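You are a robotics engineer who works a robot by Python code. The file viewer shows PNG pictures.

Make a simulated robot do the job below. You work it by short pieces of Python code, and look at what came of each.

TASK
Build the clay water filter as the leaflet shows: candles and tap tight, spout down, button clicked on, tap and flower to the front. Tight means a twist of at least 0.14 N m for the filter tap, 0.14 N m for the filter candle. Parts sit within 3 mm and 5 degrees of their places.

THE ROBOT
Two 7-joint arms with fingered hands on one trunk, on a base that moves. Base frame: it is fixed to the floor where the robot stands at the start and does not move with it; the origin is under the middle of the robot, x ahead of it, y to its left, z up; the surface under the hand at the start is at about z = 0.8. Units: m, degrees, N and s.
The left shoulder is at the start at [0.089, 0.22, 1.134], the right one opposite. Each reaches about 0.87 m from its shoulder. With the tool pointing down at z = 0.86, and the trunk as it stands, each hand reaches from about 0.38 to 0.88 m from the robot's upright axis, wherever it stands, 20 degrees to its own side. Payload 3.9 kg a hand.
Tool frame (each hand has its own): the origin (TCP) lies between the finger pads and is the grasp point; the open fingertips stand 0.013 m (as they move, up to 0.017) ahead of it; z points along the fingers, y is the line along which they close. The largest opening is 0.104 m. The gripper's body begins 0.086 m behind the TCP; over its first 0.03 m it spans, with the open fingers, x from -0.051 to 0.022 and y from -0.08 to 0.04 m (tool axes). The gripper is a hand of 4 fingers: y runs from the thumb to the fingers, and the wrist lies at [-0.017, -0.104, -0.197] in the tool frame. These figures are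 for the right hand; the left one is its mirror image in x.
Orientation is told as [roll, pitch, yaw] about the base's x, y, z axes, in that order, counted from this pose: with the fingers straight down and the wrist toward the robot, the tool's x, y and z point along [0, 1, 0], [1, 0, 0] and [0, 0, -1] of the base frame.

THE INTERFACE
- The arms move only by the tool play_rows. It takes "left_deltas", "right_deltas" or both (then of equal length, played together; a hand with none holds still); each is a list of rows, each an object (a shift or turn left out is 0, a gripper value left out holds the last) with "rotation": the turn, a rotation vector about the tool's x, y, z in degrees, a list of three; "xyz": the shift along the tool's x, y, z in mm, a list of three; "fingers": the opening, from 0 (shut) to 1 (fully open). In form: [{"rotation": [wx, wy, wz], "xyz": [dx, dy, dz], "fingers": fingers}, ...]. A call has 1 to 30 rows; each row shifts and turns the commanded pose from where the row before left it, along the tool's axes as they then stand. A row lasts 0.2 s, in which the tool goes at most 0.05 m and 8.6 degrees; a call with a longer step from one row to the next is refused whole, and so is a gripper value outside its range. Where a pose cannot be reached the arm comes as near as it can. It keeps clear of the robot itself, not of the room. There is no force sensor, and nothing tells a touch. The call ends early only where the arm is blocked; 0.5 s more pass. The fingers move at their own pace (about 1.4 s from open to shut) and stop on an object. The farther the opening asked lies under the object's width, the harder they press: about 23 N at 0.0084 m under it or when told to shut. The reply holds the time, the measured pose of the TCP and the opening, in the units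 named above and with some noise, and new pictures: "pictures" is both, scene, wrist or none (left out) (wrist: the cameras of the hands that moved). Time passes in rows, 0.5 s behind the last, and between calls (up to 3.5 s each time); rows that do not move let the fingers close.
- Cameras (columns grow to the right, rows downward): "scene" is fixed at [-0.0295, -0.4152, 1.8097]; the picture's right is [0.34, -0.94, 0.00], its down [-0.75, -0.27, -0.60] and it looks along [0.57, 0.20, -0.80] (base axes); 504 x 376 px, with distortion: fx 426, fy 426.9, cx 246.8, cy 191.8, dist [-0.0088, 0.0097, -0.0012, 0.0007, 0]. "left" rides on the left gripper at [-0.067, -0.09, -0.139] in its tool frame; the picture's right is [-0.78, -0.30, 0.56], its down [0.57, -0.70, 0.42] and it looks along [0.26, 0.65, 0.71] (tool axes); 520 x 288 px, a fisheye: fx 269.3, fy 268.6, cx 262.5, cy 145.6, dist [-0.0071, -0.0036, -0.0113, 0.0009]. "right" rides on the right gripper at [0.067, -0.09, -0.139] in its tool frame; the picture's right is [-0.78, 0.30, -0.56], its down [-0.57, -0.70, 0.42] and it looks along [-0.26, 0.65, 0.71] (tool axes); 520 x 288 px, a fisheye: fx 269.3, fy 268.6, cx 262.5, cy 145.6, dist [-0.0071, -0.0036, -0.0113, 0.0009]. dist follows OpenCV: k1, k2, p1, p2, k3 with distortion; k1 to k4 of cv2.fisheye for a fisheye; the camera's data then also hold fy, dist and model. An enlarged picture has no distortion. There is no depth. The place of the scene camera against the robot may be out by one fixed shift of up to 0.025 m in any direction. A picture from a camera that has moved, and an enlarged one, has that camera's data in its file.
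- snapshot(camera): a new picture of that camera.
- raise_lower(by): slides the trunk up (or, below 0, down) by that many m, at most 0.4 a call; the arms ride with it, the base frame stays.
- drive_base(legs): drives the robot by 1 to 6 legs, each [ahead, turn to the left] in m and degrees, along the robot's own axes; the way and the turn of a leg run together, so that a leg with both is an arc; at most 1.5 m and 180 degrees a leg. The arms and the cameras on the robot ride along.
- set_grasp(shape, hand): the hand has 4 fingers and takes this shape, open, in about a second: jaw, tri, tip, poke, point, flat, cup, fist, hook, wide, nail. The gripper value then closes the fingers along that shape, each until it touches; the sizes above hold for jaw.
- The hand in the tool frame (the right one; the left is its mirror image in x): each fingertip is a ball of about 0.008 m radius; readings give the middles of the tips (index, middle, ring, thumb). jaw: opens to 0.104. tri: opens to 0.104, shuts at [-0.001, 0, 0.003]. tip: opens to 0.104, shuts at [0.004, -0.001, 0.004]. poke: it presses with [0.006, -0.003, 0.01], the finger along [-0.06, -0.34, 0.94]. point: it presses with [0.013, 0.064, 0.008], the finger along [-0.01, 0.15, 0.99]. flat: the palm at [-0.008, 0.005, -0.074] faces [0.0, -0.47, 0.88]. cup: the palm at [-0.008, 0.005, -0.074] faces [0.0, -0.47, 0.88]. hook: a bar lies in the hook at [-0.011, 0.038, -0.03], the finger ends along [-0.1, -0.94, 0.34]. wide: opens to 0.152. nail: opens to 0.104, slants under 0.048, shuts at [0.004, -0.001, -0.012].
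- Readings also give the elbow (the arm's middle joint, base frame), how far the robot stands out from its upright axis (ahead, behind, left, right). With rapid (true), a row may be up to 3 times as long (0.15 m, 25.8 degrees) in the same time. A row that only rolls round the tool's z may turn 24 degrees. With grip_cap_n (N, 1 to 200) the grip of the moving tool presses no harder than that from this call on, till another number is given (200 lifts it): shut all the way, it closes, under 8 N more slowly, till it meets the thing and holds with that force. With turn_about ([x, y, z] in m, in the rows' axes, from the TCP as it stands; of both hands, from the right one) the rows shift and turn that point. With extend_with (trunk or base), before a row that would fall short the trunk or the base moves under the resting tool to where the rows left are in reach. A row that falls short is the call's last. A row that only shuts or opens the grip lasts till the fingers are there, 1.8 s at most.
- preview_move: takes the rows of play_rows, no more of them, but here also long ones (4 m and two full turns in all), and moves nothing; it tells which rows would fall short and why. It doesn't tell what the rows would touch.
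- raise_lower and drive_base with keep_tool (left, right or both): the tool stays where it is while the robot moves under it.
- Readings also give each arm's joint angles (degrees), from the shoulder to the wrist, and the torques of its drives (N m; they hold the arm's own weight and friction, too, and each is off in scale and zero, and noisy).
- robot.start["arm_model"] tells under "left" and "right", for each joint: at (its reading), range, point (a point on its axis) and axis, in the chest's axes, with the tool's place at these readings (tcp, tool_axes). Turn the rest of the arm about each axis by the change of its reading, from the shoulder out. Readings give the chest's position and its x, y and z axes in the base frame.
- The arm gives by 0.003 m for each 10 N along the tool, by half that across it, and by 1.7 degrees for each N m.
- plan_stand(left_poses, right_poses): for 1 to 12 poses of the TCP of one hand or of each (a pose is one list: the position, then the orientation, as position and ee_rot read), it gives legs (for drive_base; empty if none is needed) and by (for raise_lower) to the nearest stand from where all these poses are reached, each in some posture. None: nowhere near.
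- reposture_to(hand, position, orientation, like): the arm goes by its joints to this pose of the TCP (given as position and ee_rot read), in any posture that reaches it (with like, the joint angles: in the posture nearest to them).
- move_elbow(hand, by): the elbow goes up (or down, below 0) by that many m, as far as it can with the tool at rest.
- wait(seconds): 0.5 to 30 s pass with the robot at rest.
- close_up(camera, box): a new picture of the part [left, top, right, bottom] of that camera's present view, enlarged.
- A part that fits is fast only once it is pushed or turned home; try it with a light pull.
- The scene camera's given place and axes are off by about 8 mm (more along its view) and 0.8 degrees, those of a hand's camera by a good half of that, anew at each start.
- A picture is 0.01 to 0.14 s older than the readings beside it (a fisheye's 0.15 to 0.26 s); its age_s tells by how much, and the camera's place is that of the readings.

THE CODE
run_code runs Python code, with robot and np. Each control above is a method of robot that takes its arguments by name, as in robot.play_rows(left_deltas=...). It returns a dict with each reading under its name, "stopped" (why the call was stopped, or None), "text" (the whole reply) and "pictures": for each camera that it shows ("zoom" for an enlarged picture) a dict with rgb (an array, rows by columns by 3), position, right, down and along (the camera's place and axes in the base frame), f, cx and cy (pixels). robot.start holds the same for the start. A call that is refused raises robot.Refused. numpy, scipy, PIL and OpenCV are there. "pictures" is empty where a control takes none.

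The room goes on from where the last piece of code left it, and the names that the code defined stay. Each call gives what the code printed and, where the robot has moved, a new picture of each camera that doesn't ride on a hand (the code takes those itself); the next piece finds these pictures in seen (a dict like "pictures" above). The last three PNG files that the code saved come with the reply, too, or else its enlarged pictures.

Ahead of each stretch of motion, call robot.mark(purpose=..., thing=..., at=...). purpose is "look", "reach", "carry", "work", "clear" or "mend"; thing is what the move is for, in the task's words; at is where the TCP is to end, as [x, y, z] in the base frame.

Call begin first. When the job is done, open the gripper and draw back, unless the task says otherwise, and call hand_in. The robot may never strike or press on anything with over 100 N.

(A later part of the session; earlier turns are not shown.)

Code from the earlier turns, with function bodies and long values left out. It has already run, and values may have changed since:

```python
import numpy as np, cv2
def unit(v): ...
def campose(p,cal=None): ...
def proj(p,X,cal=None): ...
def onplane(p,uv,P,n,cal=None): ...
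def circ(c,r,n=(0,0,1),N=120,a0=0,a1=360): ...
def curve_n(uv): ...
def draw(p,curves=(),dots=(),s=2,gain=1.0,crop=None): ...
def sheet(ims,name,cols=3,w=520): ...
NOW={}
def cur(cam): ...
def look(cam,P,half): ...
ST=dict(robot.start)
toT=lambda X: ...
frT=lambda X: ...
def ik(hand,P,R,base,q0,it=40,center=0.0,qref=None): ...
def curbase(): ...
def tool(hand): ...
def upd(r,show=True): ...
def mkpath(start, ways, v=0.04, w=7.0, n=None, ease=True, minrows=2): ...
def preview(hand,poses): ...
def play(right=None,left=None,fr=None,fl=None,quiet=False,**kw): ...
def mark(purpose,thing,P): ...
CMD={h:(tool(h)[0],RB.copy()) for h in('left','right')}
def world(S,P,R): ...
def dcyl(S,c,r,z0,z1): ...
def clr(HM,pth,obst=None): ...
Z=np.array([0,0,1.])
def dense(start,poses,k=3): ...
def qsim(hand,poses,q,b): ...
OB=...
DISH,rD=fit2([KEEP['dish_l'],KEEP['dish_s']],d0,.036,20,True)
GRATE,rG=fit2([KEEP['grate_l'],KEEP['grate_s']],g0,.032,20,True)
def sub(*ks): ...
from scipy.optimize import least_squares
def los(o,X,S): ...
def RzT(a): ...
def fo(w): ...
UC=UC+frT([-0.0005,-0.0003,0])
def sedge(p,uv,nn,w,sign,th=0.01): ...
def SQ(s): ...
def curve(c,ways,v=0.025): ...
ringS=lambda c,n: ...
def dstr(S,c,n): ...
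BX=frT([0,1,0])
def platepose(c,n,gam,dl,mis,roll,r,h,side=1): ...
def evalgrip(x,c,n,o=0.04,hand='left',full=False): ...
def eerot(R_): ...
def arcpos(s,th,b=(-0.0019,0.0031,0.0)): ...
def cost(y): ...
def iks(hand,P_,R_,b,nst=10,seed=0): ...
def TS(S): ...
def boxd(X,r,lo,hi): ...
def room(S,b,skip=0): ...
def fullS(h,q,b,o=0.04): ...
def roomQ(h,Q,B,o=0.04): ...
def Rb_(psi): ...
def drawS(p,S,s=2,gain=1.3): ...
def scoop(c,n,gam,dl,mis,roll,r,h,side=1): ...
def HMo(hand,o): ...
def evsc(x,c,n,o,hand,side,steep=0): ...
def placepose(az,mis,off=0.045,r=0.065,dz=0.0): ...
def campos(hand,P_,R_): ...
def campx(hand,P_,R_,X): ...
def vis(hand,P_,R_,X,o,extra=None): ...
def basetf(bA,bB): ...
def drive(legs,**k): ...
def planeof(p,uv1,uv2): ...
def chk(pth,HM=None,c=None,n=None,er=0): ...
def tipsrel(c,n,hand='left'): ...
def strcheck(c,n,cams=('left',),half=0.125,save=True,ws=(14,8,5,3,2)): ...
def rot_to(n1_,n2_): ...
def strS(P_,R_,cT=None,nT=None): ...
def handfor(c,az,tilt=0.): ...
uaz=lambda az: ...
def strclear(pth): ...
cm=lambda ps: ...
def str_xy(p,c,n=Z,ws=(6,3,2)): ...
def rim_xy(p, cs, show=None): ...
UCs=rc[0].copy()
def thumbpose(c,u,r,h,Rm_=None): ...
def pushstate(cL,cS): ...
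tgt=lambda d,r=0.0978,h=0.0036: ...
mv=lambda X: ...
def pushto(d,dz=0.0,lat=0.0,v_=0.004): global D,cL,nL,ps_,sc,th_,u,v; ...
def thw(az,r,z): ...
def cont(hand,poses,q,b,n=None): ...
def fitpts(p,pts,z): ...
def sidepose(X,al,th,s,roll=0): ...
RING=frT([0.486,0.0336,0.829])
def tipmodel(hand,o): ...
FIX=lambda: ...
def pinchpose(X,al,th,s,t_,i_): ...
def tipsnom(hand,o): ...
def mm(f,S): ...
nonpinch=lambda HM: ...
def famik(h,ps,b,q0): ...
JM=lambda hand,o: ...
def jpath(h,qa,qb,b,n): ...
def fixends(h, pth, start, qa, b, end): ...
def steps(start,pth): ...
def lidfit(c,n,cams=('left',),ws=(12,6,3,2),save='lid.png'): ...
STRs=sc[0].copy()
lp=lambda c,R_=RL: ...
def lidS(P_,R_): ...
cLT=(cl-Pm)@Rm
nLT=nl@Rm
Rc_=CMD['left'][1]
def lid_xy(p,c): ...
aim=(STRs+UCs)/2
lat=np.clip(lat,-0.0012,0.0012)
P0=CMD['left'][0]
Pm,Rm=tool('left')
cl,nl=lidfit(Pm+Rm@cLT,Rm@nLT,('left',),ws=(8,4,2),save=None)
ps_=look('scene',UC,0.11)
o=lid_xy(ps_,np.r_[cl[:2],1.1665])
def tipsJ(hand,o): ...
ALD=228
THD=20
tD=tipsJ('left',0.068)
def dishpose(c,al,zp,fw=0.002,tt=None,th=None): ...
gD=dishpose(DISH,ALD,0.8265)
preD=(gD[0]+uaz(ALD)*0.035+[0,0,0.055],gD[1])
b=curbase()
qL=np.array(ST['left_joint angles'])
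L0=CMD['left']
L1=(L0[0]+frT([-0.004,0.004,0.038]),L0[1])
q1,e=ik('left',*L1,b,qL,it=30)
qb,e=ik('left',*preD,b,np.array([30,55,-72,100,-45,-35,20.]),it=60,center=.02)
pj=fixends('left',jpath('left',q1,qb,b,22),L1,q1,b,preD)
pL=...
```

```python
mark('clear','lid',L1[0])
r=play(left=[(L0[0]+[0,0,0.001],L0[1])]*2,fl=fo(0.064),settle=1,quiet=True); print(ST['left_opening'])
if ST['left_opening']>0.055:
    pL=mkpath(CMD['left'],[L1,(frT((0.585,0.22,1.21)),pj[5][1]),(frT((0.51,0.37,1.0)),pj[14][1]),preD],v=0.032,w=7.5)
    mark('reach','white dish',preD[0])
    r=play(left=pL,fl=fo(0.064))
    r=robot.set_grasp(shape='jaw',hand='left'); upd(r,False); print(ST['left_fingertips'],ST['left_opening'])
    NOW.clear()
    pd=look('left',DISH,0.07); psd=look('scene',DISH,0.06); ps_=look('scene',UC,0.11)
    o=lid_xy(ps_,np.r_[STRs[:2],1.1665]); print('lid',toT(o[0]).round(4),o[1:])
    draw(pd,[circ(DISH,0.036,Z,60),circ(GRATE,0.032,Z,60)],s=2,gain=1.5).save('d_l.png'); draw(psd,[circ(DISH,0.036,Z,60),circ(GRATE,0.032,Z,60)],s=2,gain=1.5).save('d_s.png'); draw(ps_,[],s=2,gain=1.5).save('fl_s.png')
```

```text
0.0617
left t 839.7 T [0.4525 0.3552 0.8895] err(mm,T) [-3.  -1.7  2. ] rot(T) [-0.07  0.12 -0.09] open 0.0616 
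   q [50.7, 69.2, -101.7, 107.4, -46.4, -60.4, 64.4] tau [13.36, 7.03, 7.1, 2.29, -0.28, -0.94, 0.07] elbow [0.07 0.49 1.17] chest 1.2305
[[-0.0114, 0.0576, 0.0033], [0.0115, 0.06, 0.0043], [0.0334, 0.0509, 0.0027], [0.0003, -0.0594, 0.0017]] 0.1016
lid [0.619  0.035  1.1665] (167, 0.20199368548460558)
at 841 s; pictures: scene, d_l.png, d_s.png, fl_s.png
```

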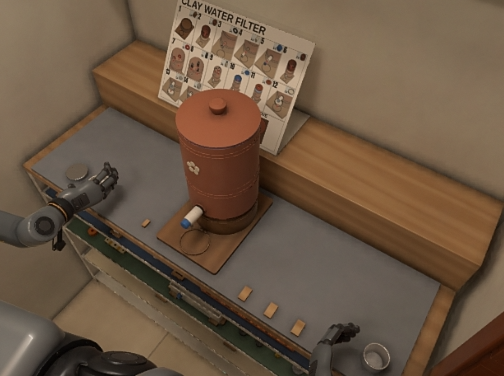

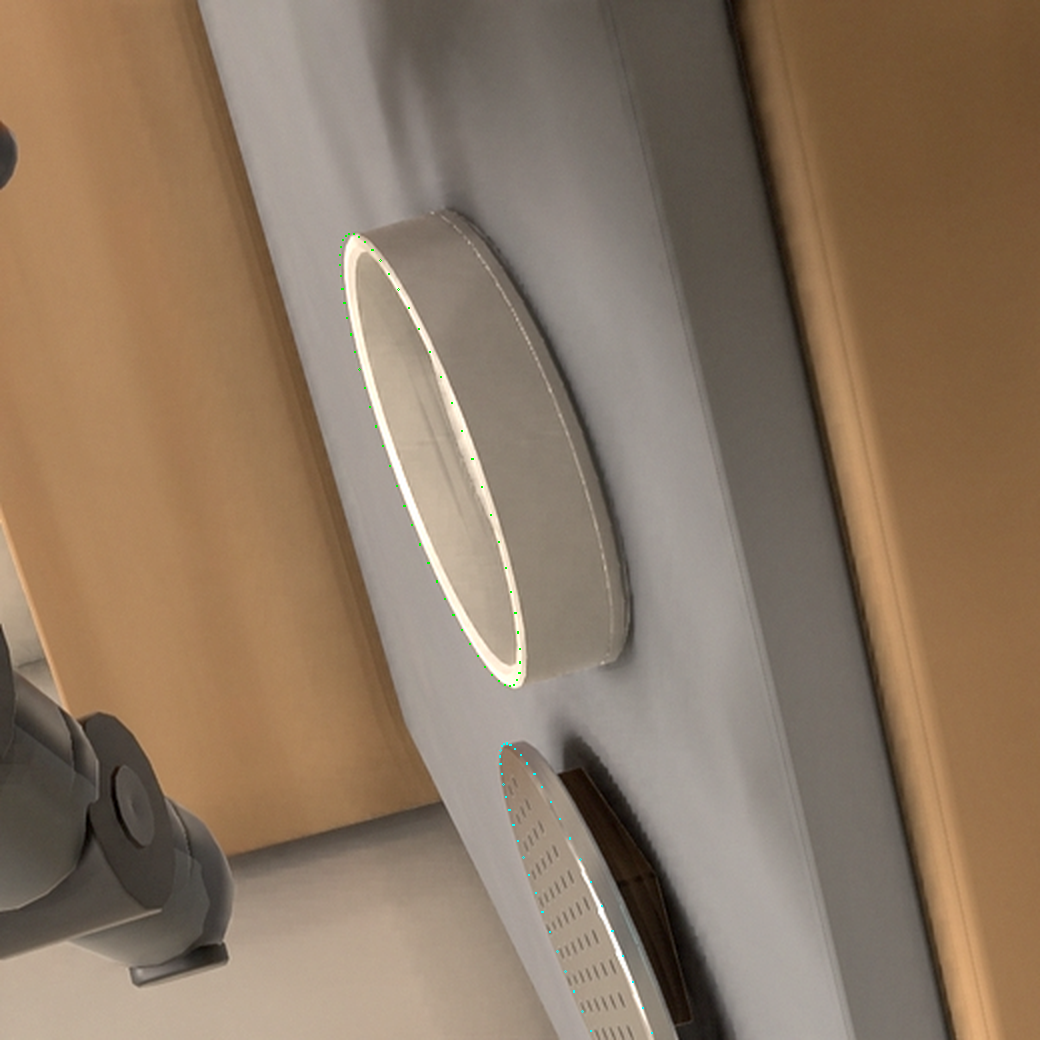

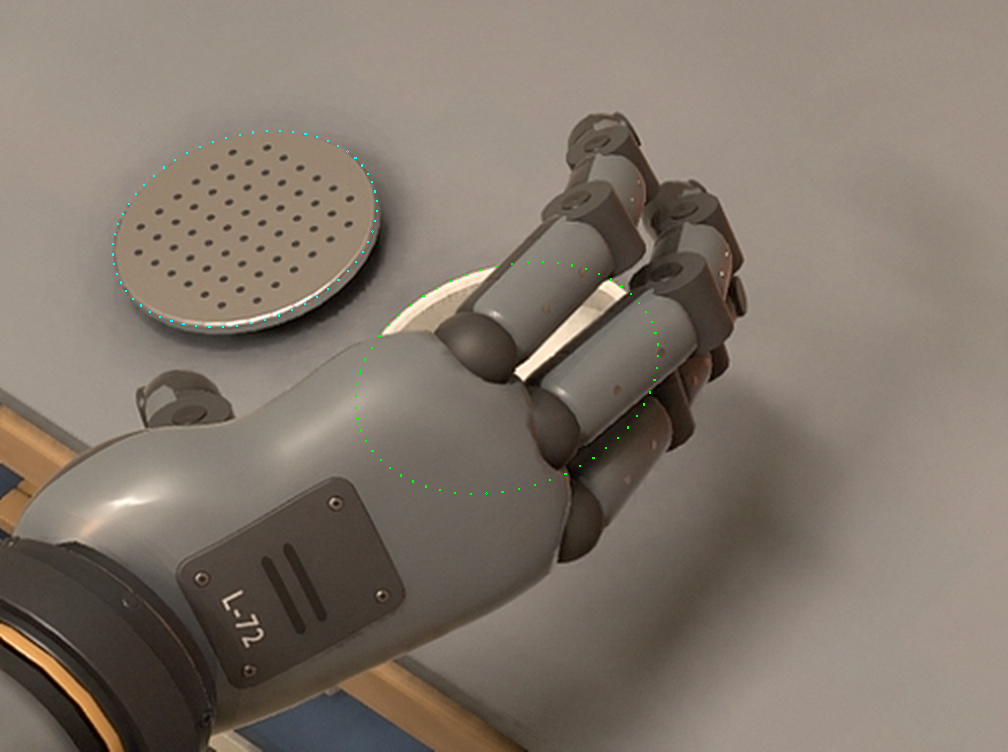

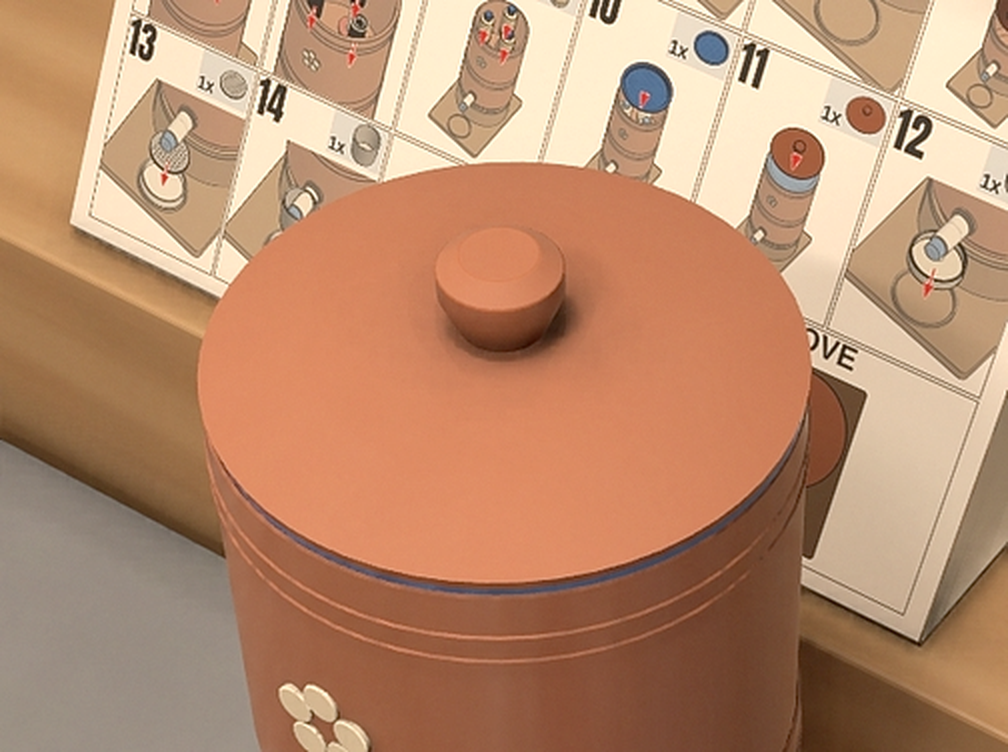

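```python
def cylfit(PP,c,r,h,n=Z,ws=(8,4,2),free=(1,1,1,0,0,0),hide=None,th=0.012,pri=0.02,save=None,rb=None,rin=None,sil=True,quiet=False):
    """upright cylinder, c = centre of its top; fits the top outer edge, the near bottom edge and the two side lines"""
    rb=r if rb is None else rb; t=np.radians(np.arange(0,360,2.)); free=np.array(free,float)
    def geo(y):
        x=y*free; nn=unit(n+frT([x[3],x[4],0])/57.3); e1=unit(np.cross(BX,nn)); e2=np.cross(nn,e1); return c+frT(x[:3])/1e3,nn,np.outer(np.cos(t),e1)+np.outer(np.sin(t),e2),x[5]/1e3
    def curves_(y,o):
        cc,nn,U,dr=geo(y); top=cc+(r+dr)*U; bot=cc-h*nn+(rb+dr)*U; out=[top,bot]
        if rin: out.append(cc+rin*U)
        if sil:
            v=o-cc; v=v-nn*(v@nn); L=np.linalg.norm(v); v/=L; w=np.cross(nn,v); ca=(r+dr)/L; sa=np.sqrt(1-ca*ca); s=np.linspace(0.2,0.8,14)[:,None]
            for sg in (1,-1): d=v*ca+w*sa*sg; out.append((cc+(r+dr)*d)*(1-s)+(cc-h*nn+(rb+dr)*d)*s)
        return out,U,cc,nn
    x=np.zeros(6)
    for w in ws:
        ob=[]
        for p in PP:
            o=campose(p)[0]; C,U,cc,nn=curves_(x,o); above=(o-cc)@nn>0; aboveB=(o-cc+h*nn)@nn>0
            for j,X in enumerate(C):
                uv=proj(p,X)
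                if len(X)==14: d=unit(uv[-1]-uv[0]); cn=np.tile([-d[1],d[0]],(14,1))
                else: cn=curve_n(uv)
                q,ok=sedge(p,uv,cn,w,0,th)
                if len(X)>14:
                    near=((o-X)*U).sum(1)>0
                    if j==0 and not above: ok&=near
                    if j==1 and aboveB: ok&=near
                    if j==2 and not above: ok&=False
                if hide is not None: ok&=np.array([los(o,y_,hide)>0 for y_ in X])
                ob.append((p,o,j,q,cn,ok))
        f=lambda y:np.concatenate([(((proj(p,curves_(y,o)[0][j])-q)*cn).sum(1))[ok] for p,o,j,q,cn,ok in ob]+[y*pri])
        s_=least_squares(f,x,loss='cauchy',f_scale=max(0.5,w/6)); x=s_.x
    cc,nn,U,dr=geo(x)
    if not quiet: print('cyl',toT(cc).round(4),'r %.4f'%(r+dr),'n',toT(nn).round(3),[int(o_[5].sum()) for o_ in ob],np.median(abs(s_.fun)).round(2))
    if save: sheet([draw(p,curves_(x,campose(p)[0])[0],s=1.7,gain=1.6) for p in PP],save,len(PP),880)
    return cc,nn,r+dr
cD,nD,rD=cylfit([pd],DISH,0.036,0.0128,rin=0.0333,save='d_l.png')
pg=look('left',GRATE,0.045); cG,nG,rG=cylfit([pg],GRATE,0.032,0.004,ws=(5,3,2),save='g_l.png')
gD=dishpose(cD,ALD,0.8265+(cD[2]-0.8296)*0.5)
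Pm,Rm=tool('left'); erL=Pm-CMD['left'][0]; print(toT(erL))
pL=mkpath(CMD['left'],[(gD[0]+uaz(ALD)*0.010+[0,0,0.018]-erL,gD[1]),(gD[0]-erL,gD[1])],v=0.012)
for o_ in (0.104,0.088): print(clr(JM('left',o_),[(P_+erL,R_) for P_,R_ in dense(CMD['left'],pL)],sub('dish','grate','table')))
```

```text
cyl [0.4717 0.3781 0.8305] r 0.0360 n [0. 0. 1.] [148, 65, 134, 0, 7] 0.47
cyl [0.4779 0.4762 0.8258] r 0.0320 n [0. 0. 1.] [154, 63, 0, 14] 0.37
[-0.0027 -0.0016  0.0021]
{'dish': (7.0, 23), 'table': (1.0, 23)}
{'dish': (3.2, 23), 'table': (1.8, 23)}
at 841 s; pictures: d_l.png, g_l.png
```

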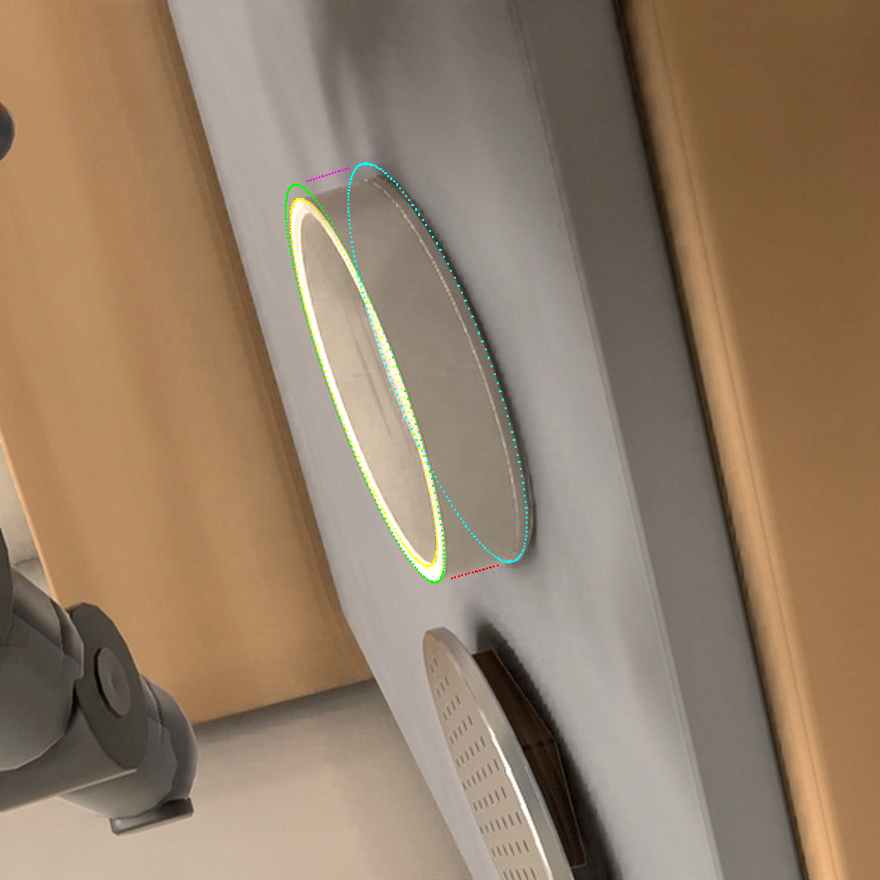

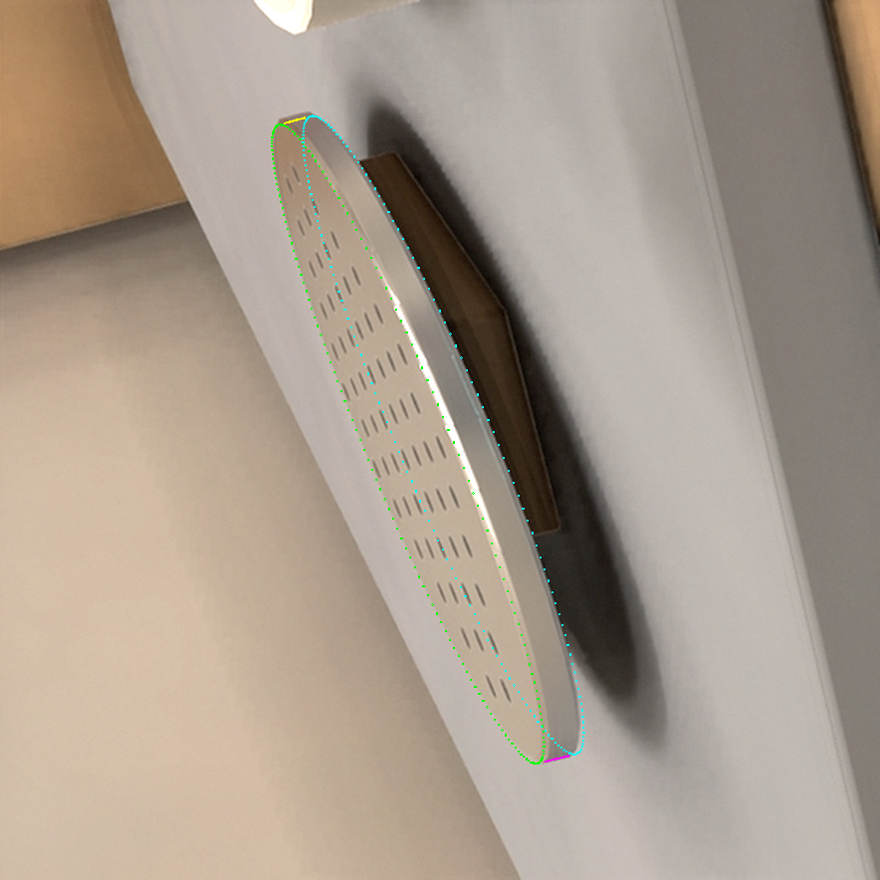

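```python
cD,nD,rD=cylfit([pd],DISH,0.036,0.0122,rin=0.0333,ws=(2.2,1.8),save='d_l.png',pri=0.1)
cD2=cylfit([pd],DISH,0.036,0.0122,ws=(2.2,1.8),free=(1,1,1,0,0,0),pri=0.1)[0]
gD=dishpose((cD+DISH)/2,ALD,0.8267)
pL=mkpath(CMD['left'],[(gD[0]+uaz(ALD)*0.010+[0,0,0.018]-erL,gD[1]),(gD[0]-erL,gD[1])],v=0.012)
for o_ in (0.104,0.088): print(clr(JM('left',o_),[(P_+erL,R_) for P_,R_ in dense(CMD['left'],pL)],sub('dish','grate','table')))
```

```text
cyl [0.4779 0.3824 0.8292] r 0.0360 n [0. 0. 1.] [180, 75, 124, 12, 9] 0.44
cyl [0.4783 0.3826 0.8291] r 0.0360 n [0. 0. 1.] [180, 74, 14, 8] 0.37
{'dish': (5.3, 23), 'grate': (26.5, 23), 'table': (0.7, 23)}
{'dish': (1.7, 23), 'grate': (26.6, 23), 'table': (1.5, 23)}
at 841 s; pictures: d_l.png
```

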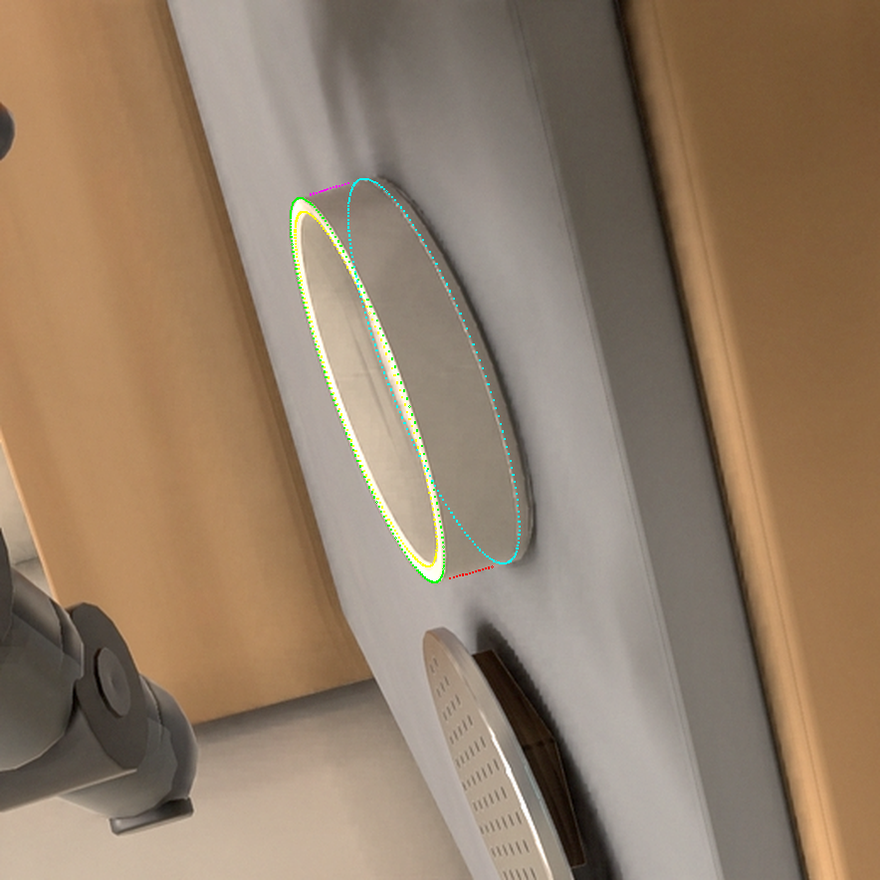

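```python
cD=(cD+cD2)/2
gD=dishpose(cD,ALD,0.8264,fw=0.003)
pL=mkpath(CMD['left'],[(gD[0]+uaz(ALD)*0.010+[0,0,0.018]-erL,gD[1]),(gD[0]-erL,gD[1])],v=0.012)
mark('reach','white dish',gD[0])
r=play(left=pL,fl=fo(0.092))
def tipsrel2(c,al,hand='left'):
    Pm,Rm=tool(hand); T_=Pm+np.array(ST[hand+'_fingertips'])@Rm.T-c; u=-uaz(al); v=np.cross(Z,u); return (np.c_[T_@u,T_@v,T_[:,2]]*1e3).round(1)
NOW.clear(); Pm,Rm=tool('left'); HS=world(JM('left',0.092)[:-4],Pm,Rm)
pd=look('left',cD,0.065); cD3=cylfit([pd],cD,0.036,0.0122,ws=(5,3,2),hide=HS,pri=0.1,save='d_l.png')[0]
print(tipsrel2(cD3,ALD)); print(tipsrel2(cD,ALD))
```

```text
left t 842.7 T [0.4801 0.3847 0.8316] err(mm,T) [-1.7 -0.7  1.3] rot(T) [-0.16  0.1   0.03] open 0.089 
   q [49.1, 61.9, -102.4, 90.9, -51.3, -55.9, 74.0] tau [15.72, 8.67, 6.64, 2.59, -0.1, -0.85, 0.04] elbow [0.09 0.48 1.14] chest 1.2303
cyl [0.4784 0.3821 0.8279] r 0.0360 n [0. 0. 1.] [14, 89, 14, 14] 0.38
[[  4.4 -53.3  -2.4]
 [ 12.  -52.   18.3]
 [ 17.2 -49.1  42.3]
 [  2.6  54.3  -4. ]]
[[  4.2 -53.8  -3.7]
 [ 11.9 -52.5  17.1]
 [ 17.1 -49.7  41.1]
 [  2.4  53.8  -5.2]]
at 843 s; pictures: scene, d_l.png
```

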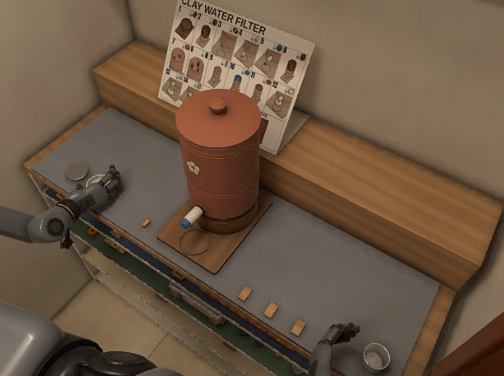

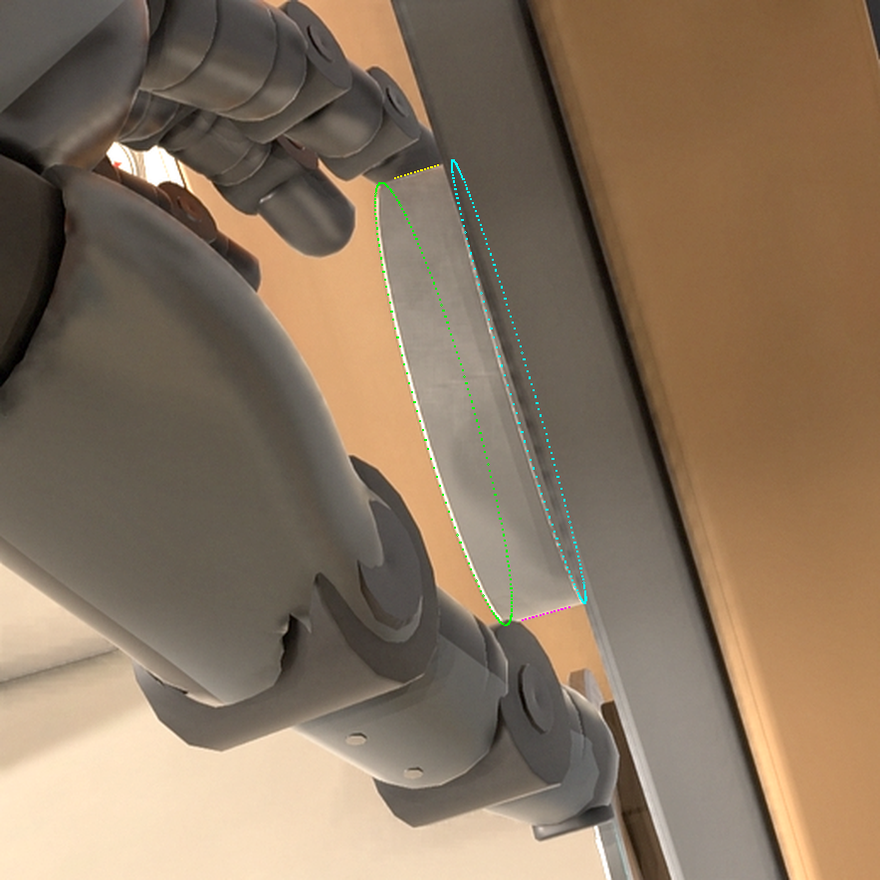

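```python
mark('carry','white dish',gD[0]+[0,0,0.025])
r=play(left=[CMD['left']]*5,fl=fo(0.062),grip_cap_n=8,settle=2)
print(ST['left_fingertips']); print(tipsrel2(cD,ALD))
NOW.clear(); Pm,Rm=tool('left'); HS=world(JM('left',0.07)[:-4],Pm,Rm)
pd=look('left',cD,0.065); cD4,nD4,_=cylfit([pd],cD3,0.036,0.0122,ws=(10,5,3,2),hide=HS,pri=0.1,save='d_l.png')
```

```text
left t 845.2 T [0.4801 0.3848 0.8316] err(mm,T) [-1.7 -0.6  1.2] rot(T) [-0.16  0.12  0.03] open 0.0633 
   q [49.1, 61.9, -102.4, 90.9, -51.3, -55.9, 74.0] tau [14.42, 8.54, 6.53, 1.88, -0.18, -0.99, 0.15] elbow [0.09 0.48 1.14] chest 1.2303
[[-0.0102, 0.0418, 0.0043], [0.0105, 0.0398, 0.0048], [0.0326, 0.0358, 0.0012], [0.001, -0.0405, 0.0028]]
[[  4.9 -42.7  -3.6]
 [ 12.4 -38.2  15.3]
 [ 16.5 -31.5  36.6]
 [  4.8  40.3  -2.4]]
cyl [0.4837 0.3821 0.8283] r 0.0360 n [0. 0. 1.] [63, 112, 11, 8] 0.64
at 845 s; pictures: scene, d_l.png
```

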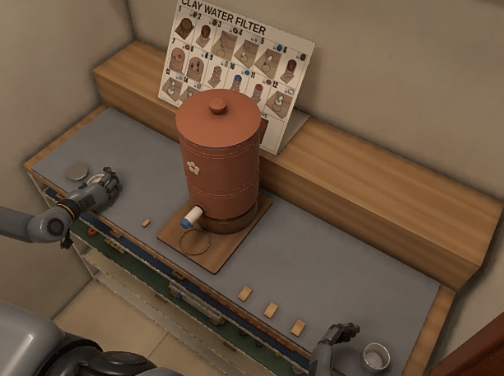

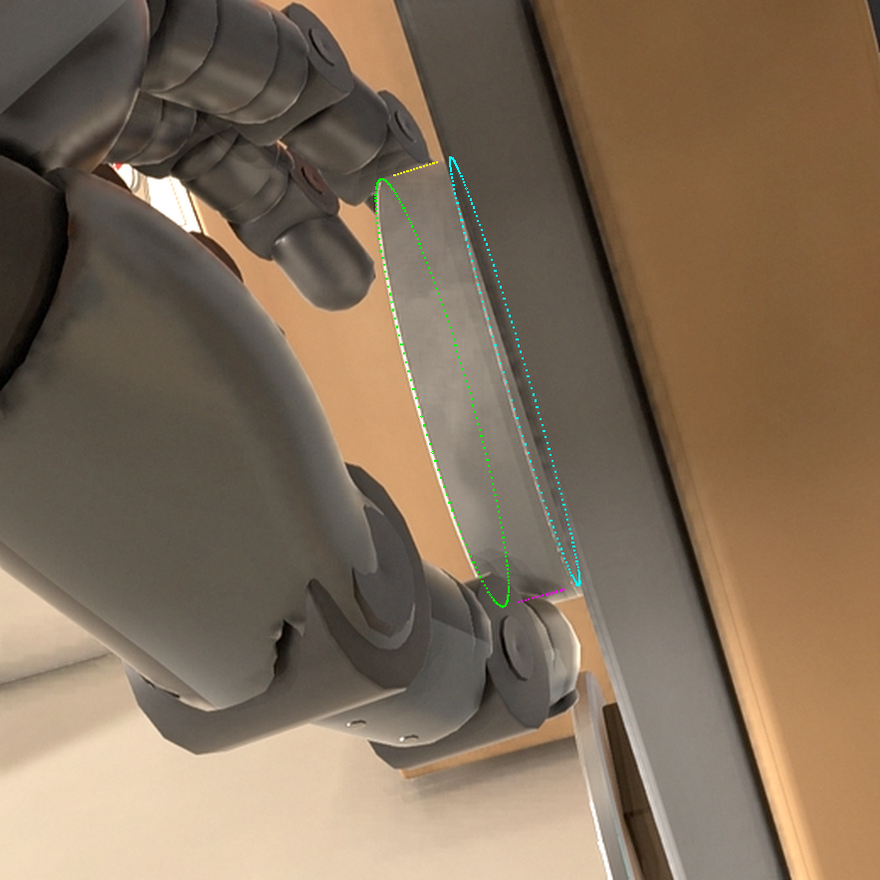

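```python
P0=CMD['left'][0]; Pm0,Rm0=tool('left'); cDT=(cD3-Pm0)@Rm0
pL=mkpath(CMD['left'],[(P0+frT([0,-0.003,0.018]),gD[1]),(P0+frT([0,-0.025,0.04]),gD[1])],v=0.012)
r=play(left=pL); print(ST['left_fingertips'])
NOW.clear(); Pm,Rm=tool('left'); HS=world(JM('left',0.07)[:-4],Pm,Rm); cg=Pm+Rm@cDT
pd=look('left',cg,0.065); psd=look('scene',cg,0.06)
cD5,nD5,_=cylfit([pd],cg,0.036,0.0122,ws=(10,5,3,2),free=(1,1,1,1,1,0),hide=HS,pri=0.1,save='d_l.png')
draw(psd,[circ(cg,0.036,Z,60),circ(cD5,0.036,nD5,60)],s=2,gain=1.5).save('d_s.png')
```

```text
left t 847.5 T [0.4801 0.3597 0.8719] err(mm,T) [-1.7 -0.7  1.6] rot(T) [-0.15  0.08 -0.05] open 0.0634 
   q [50.6, 64.7, -100.4, 100.1, -46.2, -57.7, 66.0] tau [14.47, 7.9, 7.23, 2.66, -0.34, -0.93, 0.11] elbow [0.08 0.48 1.16] chest 1.2303
[[-0.0102, 0.0418, 0.0043], [0.0105, 0.0398, 0.0048], [0.0326, 0.0358, 0.0012], [0.001, -0.0398, 0.0034]]
cyl [0.4664 0.3538 0.8667] r 0.0360 n [-0.016 -0.026  1.   ] [51, 126, 14, 0] 0.37
at 848 s; pictures: scene, d_l.png, d_s.png
```

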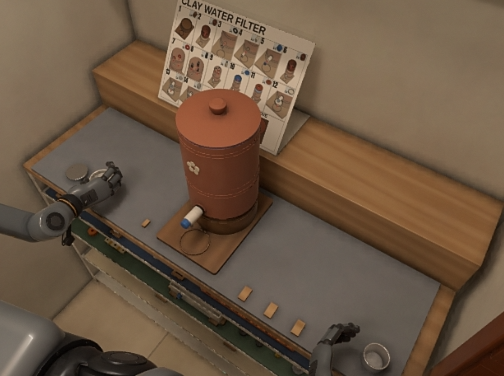

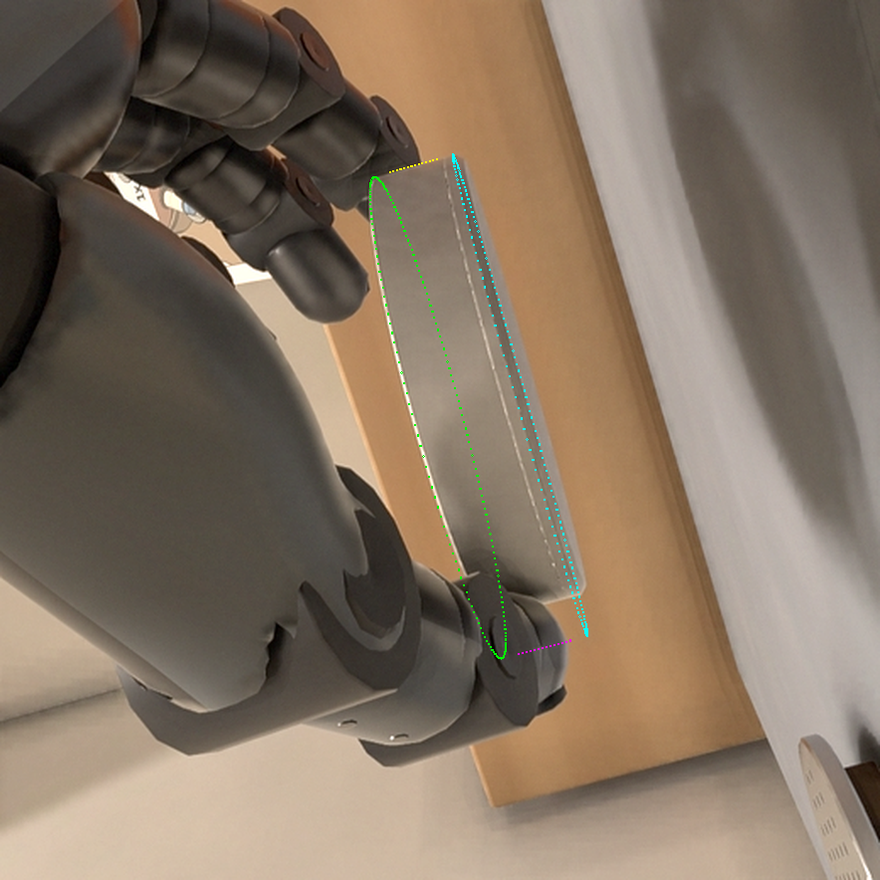

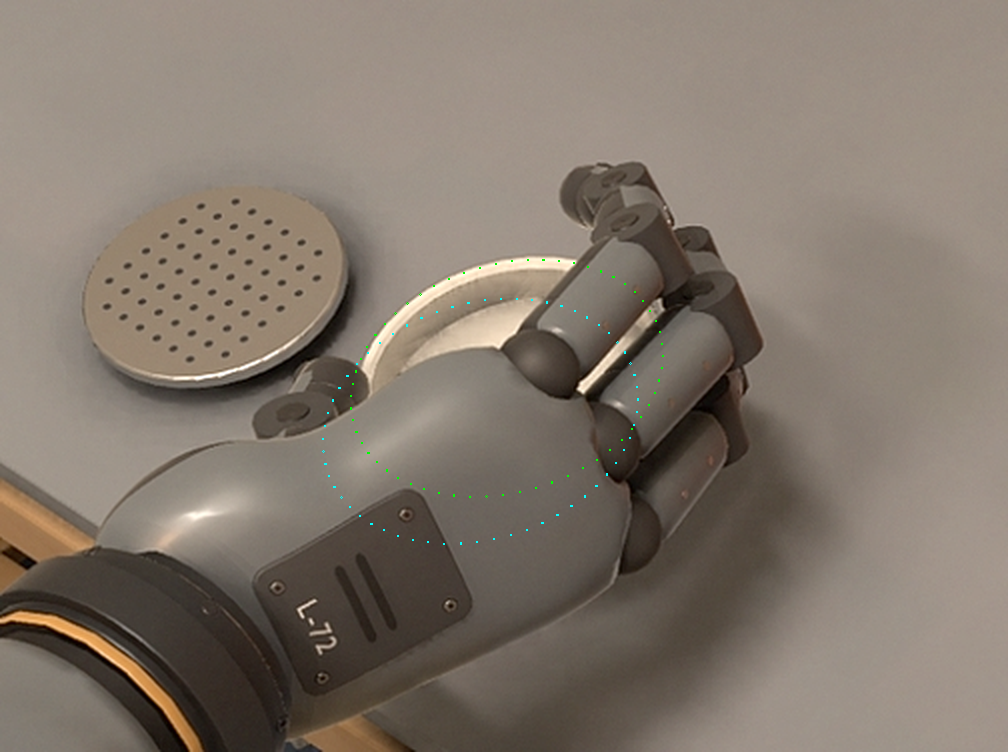

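```python
def ptfit(p,s,feats,c,n=Z,free=(1,1,1,1,1),extra=None,pri=0.05):
    """feats: (kind, r, depth below top, pixel list at draw-scale s); kind 'c' circle, 's' silhouette of a cylinder"""
    free=np.array(free,float); t=np.radians(np.arange(0,360,0.5))
    def geo(y):
        x=y*free; nn=unit(n+frT([x[3],x[4],0])/57.3); e1=unit(np.cross(BX,nn)); e2=np.cross(nn,e1); return c+frT(x[:3])/1e3,nn,np.outer(np.cos(t),e1)+np.outer(np.sin(t),e2)
    def dcurve(uv,q):
        out=[]
        for a in q:
            i=np.argmin(((uv-a)**2).sum(1)); d=unit(uv[(i+1)%len(uv)]-uv[i-1]); out.append(d[0]*(a-uv[i])[1]-d[1]*(a-uv[i])[0] if np.linalg.norm(a-uv[i])<3 or True else 0)
        return np.array(out)
    def f(y):
        cc,nn,U=geo(y); R_=[]
        for pp,ss,ff in [(p,s,feats)]+(extra or []):
            o=campose(pp)[0]
            for kind,r_,h_,px in ff:
                q=(np.array(px,float)+.5)/ss-.5
                if kind=='c': R_.append(dcurve(proj(pp,cc-h_*nn+r_*U),q))
                else:
                    for a in q:
                        d=unit(onplane(pp,a,cc,unit(cc-o))-o); R_.append([(abs((cc-o)@unit(np.cross(d,nn)))-r_)/np.linalg.norm(cc-o)*pp['f']])
        return np.concatenate(R_+[y*pri])
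    s_=least_squares(f,np.zeros(5),loss='soft_l1',diff_step=None,x_scale=1.0,jac='3-point'); cc,nn,U=geo(s_.x)
    print('fit',toT(cc).round(4),'n',toT(nn).round(3),'res',np.abs(s_.fun[:-5]).round(1).tolist()); return cc,nn
fe=[('s',0.036,0,[(400,170),(440,159),(545,602),(572,595)]),('c',0.036,0.0122,[(451,203),(484,325),(515,440),(540,525),(561,580)]),('c',0.036,0.0,[(370,220),(384,320),(411,420),(455,555)])]
cD5,nD5=ptfit(pd,1.7,fe,cg)
cD6,nD6=ptfit(pd,1.7,fe,cg,extra=[(psd,2,[('c',0.036,0.0,[(365,355),(395,310),(450,273),(510,257),(570,259)])])])
print(toT(cg).round(4))
sheet([draw(pd,[circ(cD6,0.036,nD6,120),circ(cD6-nD6*0.0122,0.036,nD6,120),circ(cD6-nD6*0.0138,0.0348,nD6,120)],s=1.7,gain=1.6),draw(psd,[circ(cD6,0.036,nD6,90)],s=1.7,gain=1.5)],'d_l.png',2,880)
print(tipsrel2(cD6,ALD))
```

```text
fit [0.4811 0.3555 0.8685] n [ 0.002 -0.016  1.   ] res [0.1, 0.3, 0.1, 0.1, 0.3, 1.3, 0.4, 0.4, 0.4, 0.4, 1.3, 0.2, 0.3]
fit [0.4805 0.3554 0.8689] n [-0.01  -0.021  1.   ] res [0.1, 0.3, 0.9, 0.8, 0.3, 0.9, 0.1, 0.4, 1.0, 0.7, 1.4, 0.3, 0.1, 2.2, 2.4, 1.4, 0.3, 2.1]
[0.4784 0.3569 0.8682]
[[  4.8 -39.6  -3. ]
 [ 12.3 -35.1  15.9]
 [ 16.4 -28.4  37.2]
 [  5.3  42.7  -2. ]]
at 848 s; pictures: d_l.png
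```

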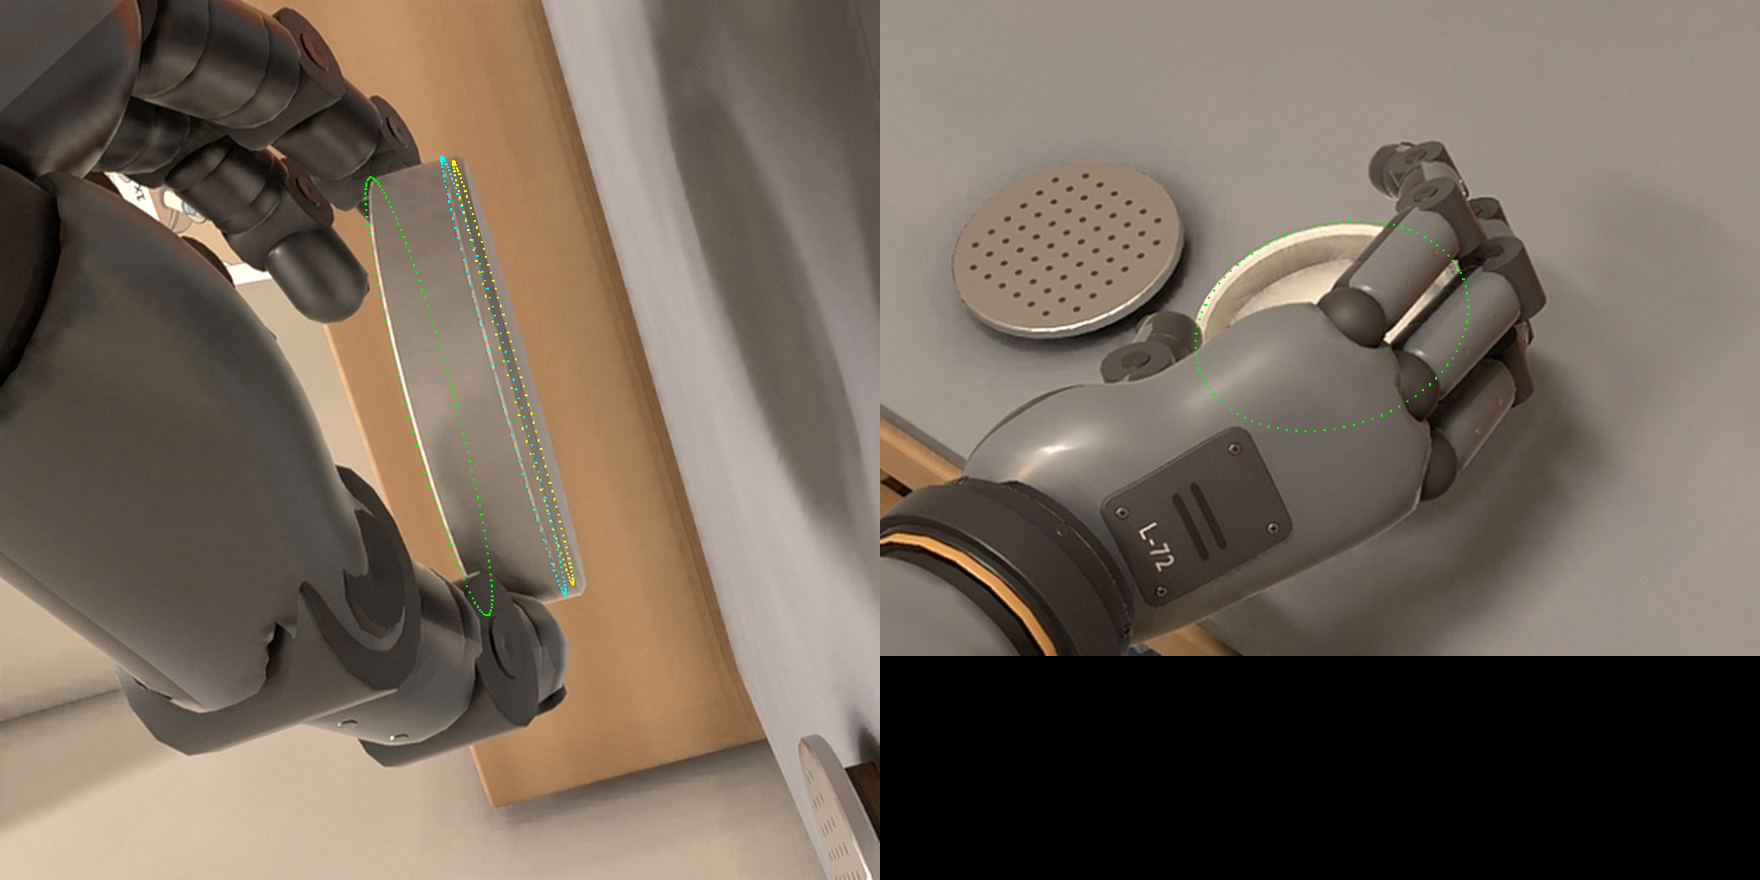

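```python
Pm,Rm=tool('left'); cDh=(cD5+cD6)/2; nDh=unit(nD5+nD6+Z); cDT=(cDh-Pm)@Rm; nDT=nDh@Rm; erL=Pm-CMD['left'][0]
Rlev=rot_to(nDh,Z)@Rm; Rer=Rm@CMD['left'][1].T
def holdpose(c,al,cT_=None,al0=None,R0=None):
    R_=RzT(al-(ALD if al0 is None else al0))@(Rlev if R0 is None else R0); return np.asarray(c)-R_@(cDT if cT_ is None else cT_),R_
cmL=lambda ps:(ps[0]-erL,Rer.T@ps[1])
ALP=196; HJ=JM('left',0.064)
def dishS(P_,R_,cT_=None,r_=0.036,h_=0.015):
    c=P_+R_@(cDT if cT_ is None else cT_); return np.vstack([np.c_[circ(c-[0,0,0.001],r_-0.001,Z,40),np.full(40,0.001)],np.c_[circ(c-[0,0,h_-0.001],r_-0.001,Z,40),np.full(40,0.001)]])
hov=np.r_[RING[:2],0.8535]
W=[holdpose(frT([0.445,0.20,0.872]),215),holdpose(frT([0.415,0.06,0.862]),201),holdpose(hov+uaz(ALP)*0.05+[0,0,0.004],ALP),holdpose(hov,ALP)]
pW=mkpath((Pm,Rm),W,v=0.026); pL=[cmL(p_) for p_ in pW]
print(len(pL),clr(HJ,dense((Pm,Rm),pW),sub('pots','tap','spout','plate','table','ring')))
print({k:mm(f,np.vstack([dishS(*p_) for p_ in dense((Pm,Rm),pW)])) for k,f in sub('pots','tap','spout','plate','table','ring').items()})
b=curbase(); s=qsim('left',pL,np.array(ST['left_joint angles']),b); print(SQ(s),roomQ('left',s['Q'],[b]*len(s['Q']),0.064)); print(np.round(s['Q'][::4]).astype(int).tolist())
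print('seat',clr(HJ,[holdpose(np.r_[RING[:2],0.8405],ALP)],sub('pots','tap','spout','plate','table','ring')),'open',clr(JM('left',0.086),[holdpose(np.r_[RING[:2],0.8415],ALP)],sub('pots','tap','spout','plate','table','ring')))
print(preview('left',pL)['text'][:100])
```

```text
18 {'pots': (8.2, 53), 'tap': (15.5, 53), 'spout': (12.1, 53), 'plate': (16.8, 53), 'table': (26.3, 53), 'ring': (13.0, 53)}
{'pots': 7, 'tap': 57, 'spout': 43, 'plate': 14, 'table': 23, 'ring': 10}
e0.000 m35 q6 46 dq4 env0.047 torso0.099 [49, 33, -96, 92, -54, -46, 51] {'bench': 10, 'pot': 6}
[[51, 65, -100, 100, -46, -58, 66], [49, 61, -100, 105, -48, -60, 60], [47, 53, -100, 108, -50, -61, 53], [45, 44, -101, 108, -53, -61, 47], [47, 34, -98, 97, -53, -51, 48]]
seat {'pots': (8.2, 0), 'tap': (22.1, 0), 'spout': (16.0, 0), 'plate': (3.8, 0), 'table': (13.3, 0), 'ring': (0.2, 0)} open {'pots': (8.0, 0), 'tap': (21.9, 0), 'spout': (18.4, 0), 'plate': (3.7, 0), 'table': (13.2, 0), 'ring': (4.9, 0)}
preview: every row is in reach
left 
every row is in reach
left fingertips at the last pose, as now bent (base frame): [[0.483, -0.127, 0
at 848 s; pictures: scene
```

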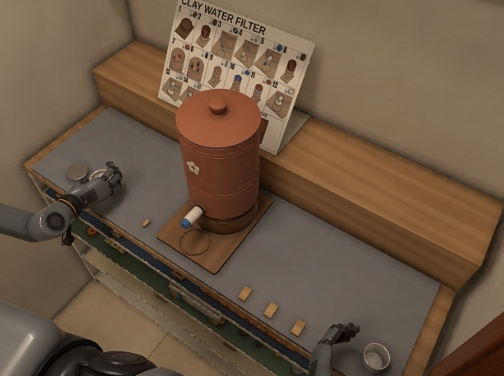

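```python
mark('carry','white dish',pW[-1][0])
r=play(left=pL); print(ST['left_fingertips'])
NOW.clear(); Pm,Rm=tool('left'); cg=Pm+Rm@cDT; print('pred',toT(cg).round(4),toT(campose(cur('left'))[0]).round(3))
pd=look('left',cg-[0,0,0.014],0.06); psd=look('scene',cg-[0,0,0.012],0.055)
draw(pd,[circ(cg,0.036,Rm@nDT,90),circ(cg-[0,0,0.0122],0.036,Rm@nDT,90),circ(RING,0.0407,Z,90),circ(RING-[0,0,0.004],0.0407,Z,90)],s=2,gain=1.8).save('d_l.png')
draw(psd,[circ(cg,0.036,Rm@nDT,90),circ(RING,0.0407,Z,90),circ(RING,0.0373,Z,90)],s=2,gain=1.7).save('d_s.png')
```

```text
left t 851.7 T [0.4888 0.0381 0.8583] err(mm,T) [-0.6 -0.2  3.2] rot(T) [-0.09 -0.01  0.09] open 0.0636 
   q [56.1, 33.2, -104.1, 92.9, -49.9, -51.0, 55.7] tau [14.39, 3.34, 7.63, 4.03, -0.39, -0.85, 0.09] elbow [0.18 0.38 1.1 ] chest 1.2307
[[-0.0102, 0.0418, 0.0043], [0.0111, 0.04, 0.0043], [0.0326, 0.0358, 0.0012], [0.0, -0.0396, 0.0034]]
pred [0.4871 0.0341 0.8551] [0.316 0.074 0.835]
at 852 s; pictures: scene, d_l.png, d_s.png
```

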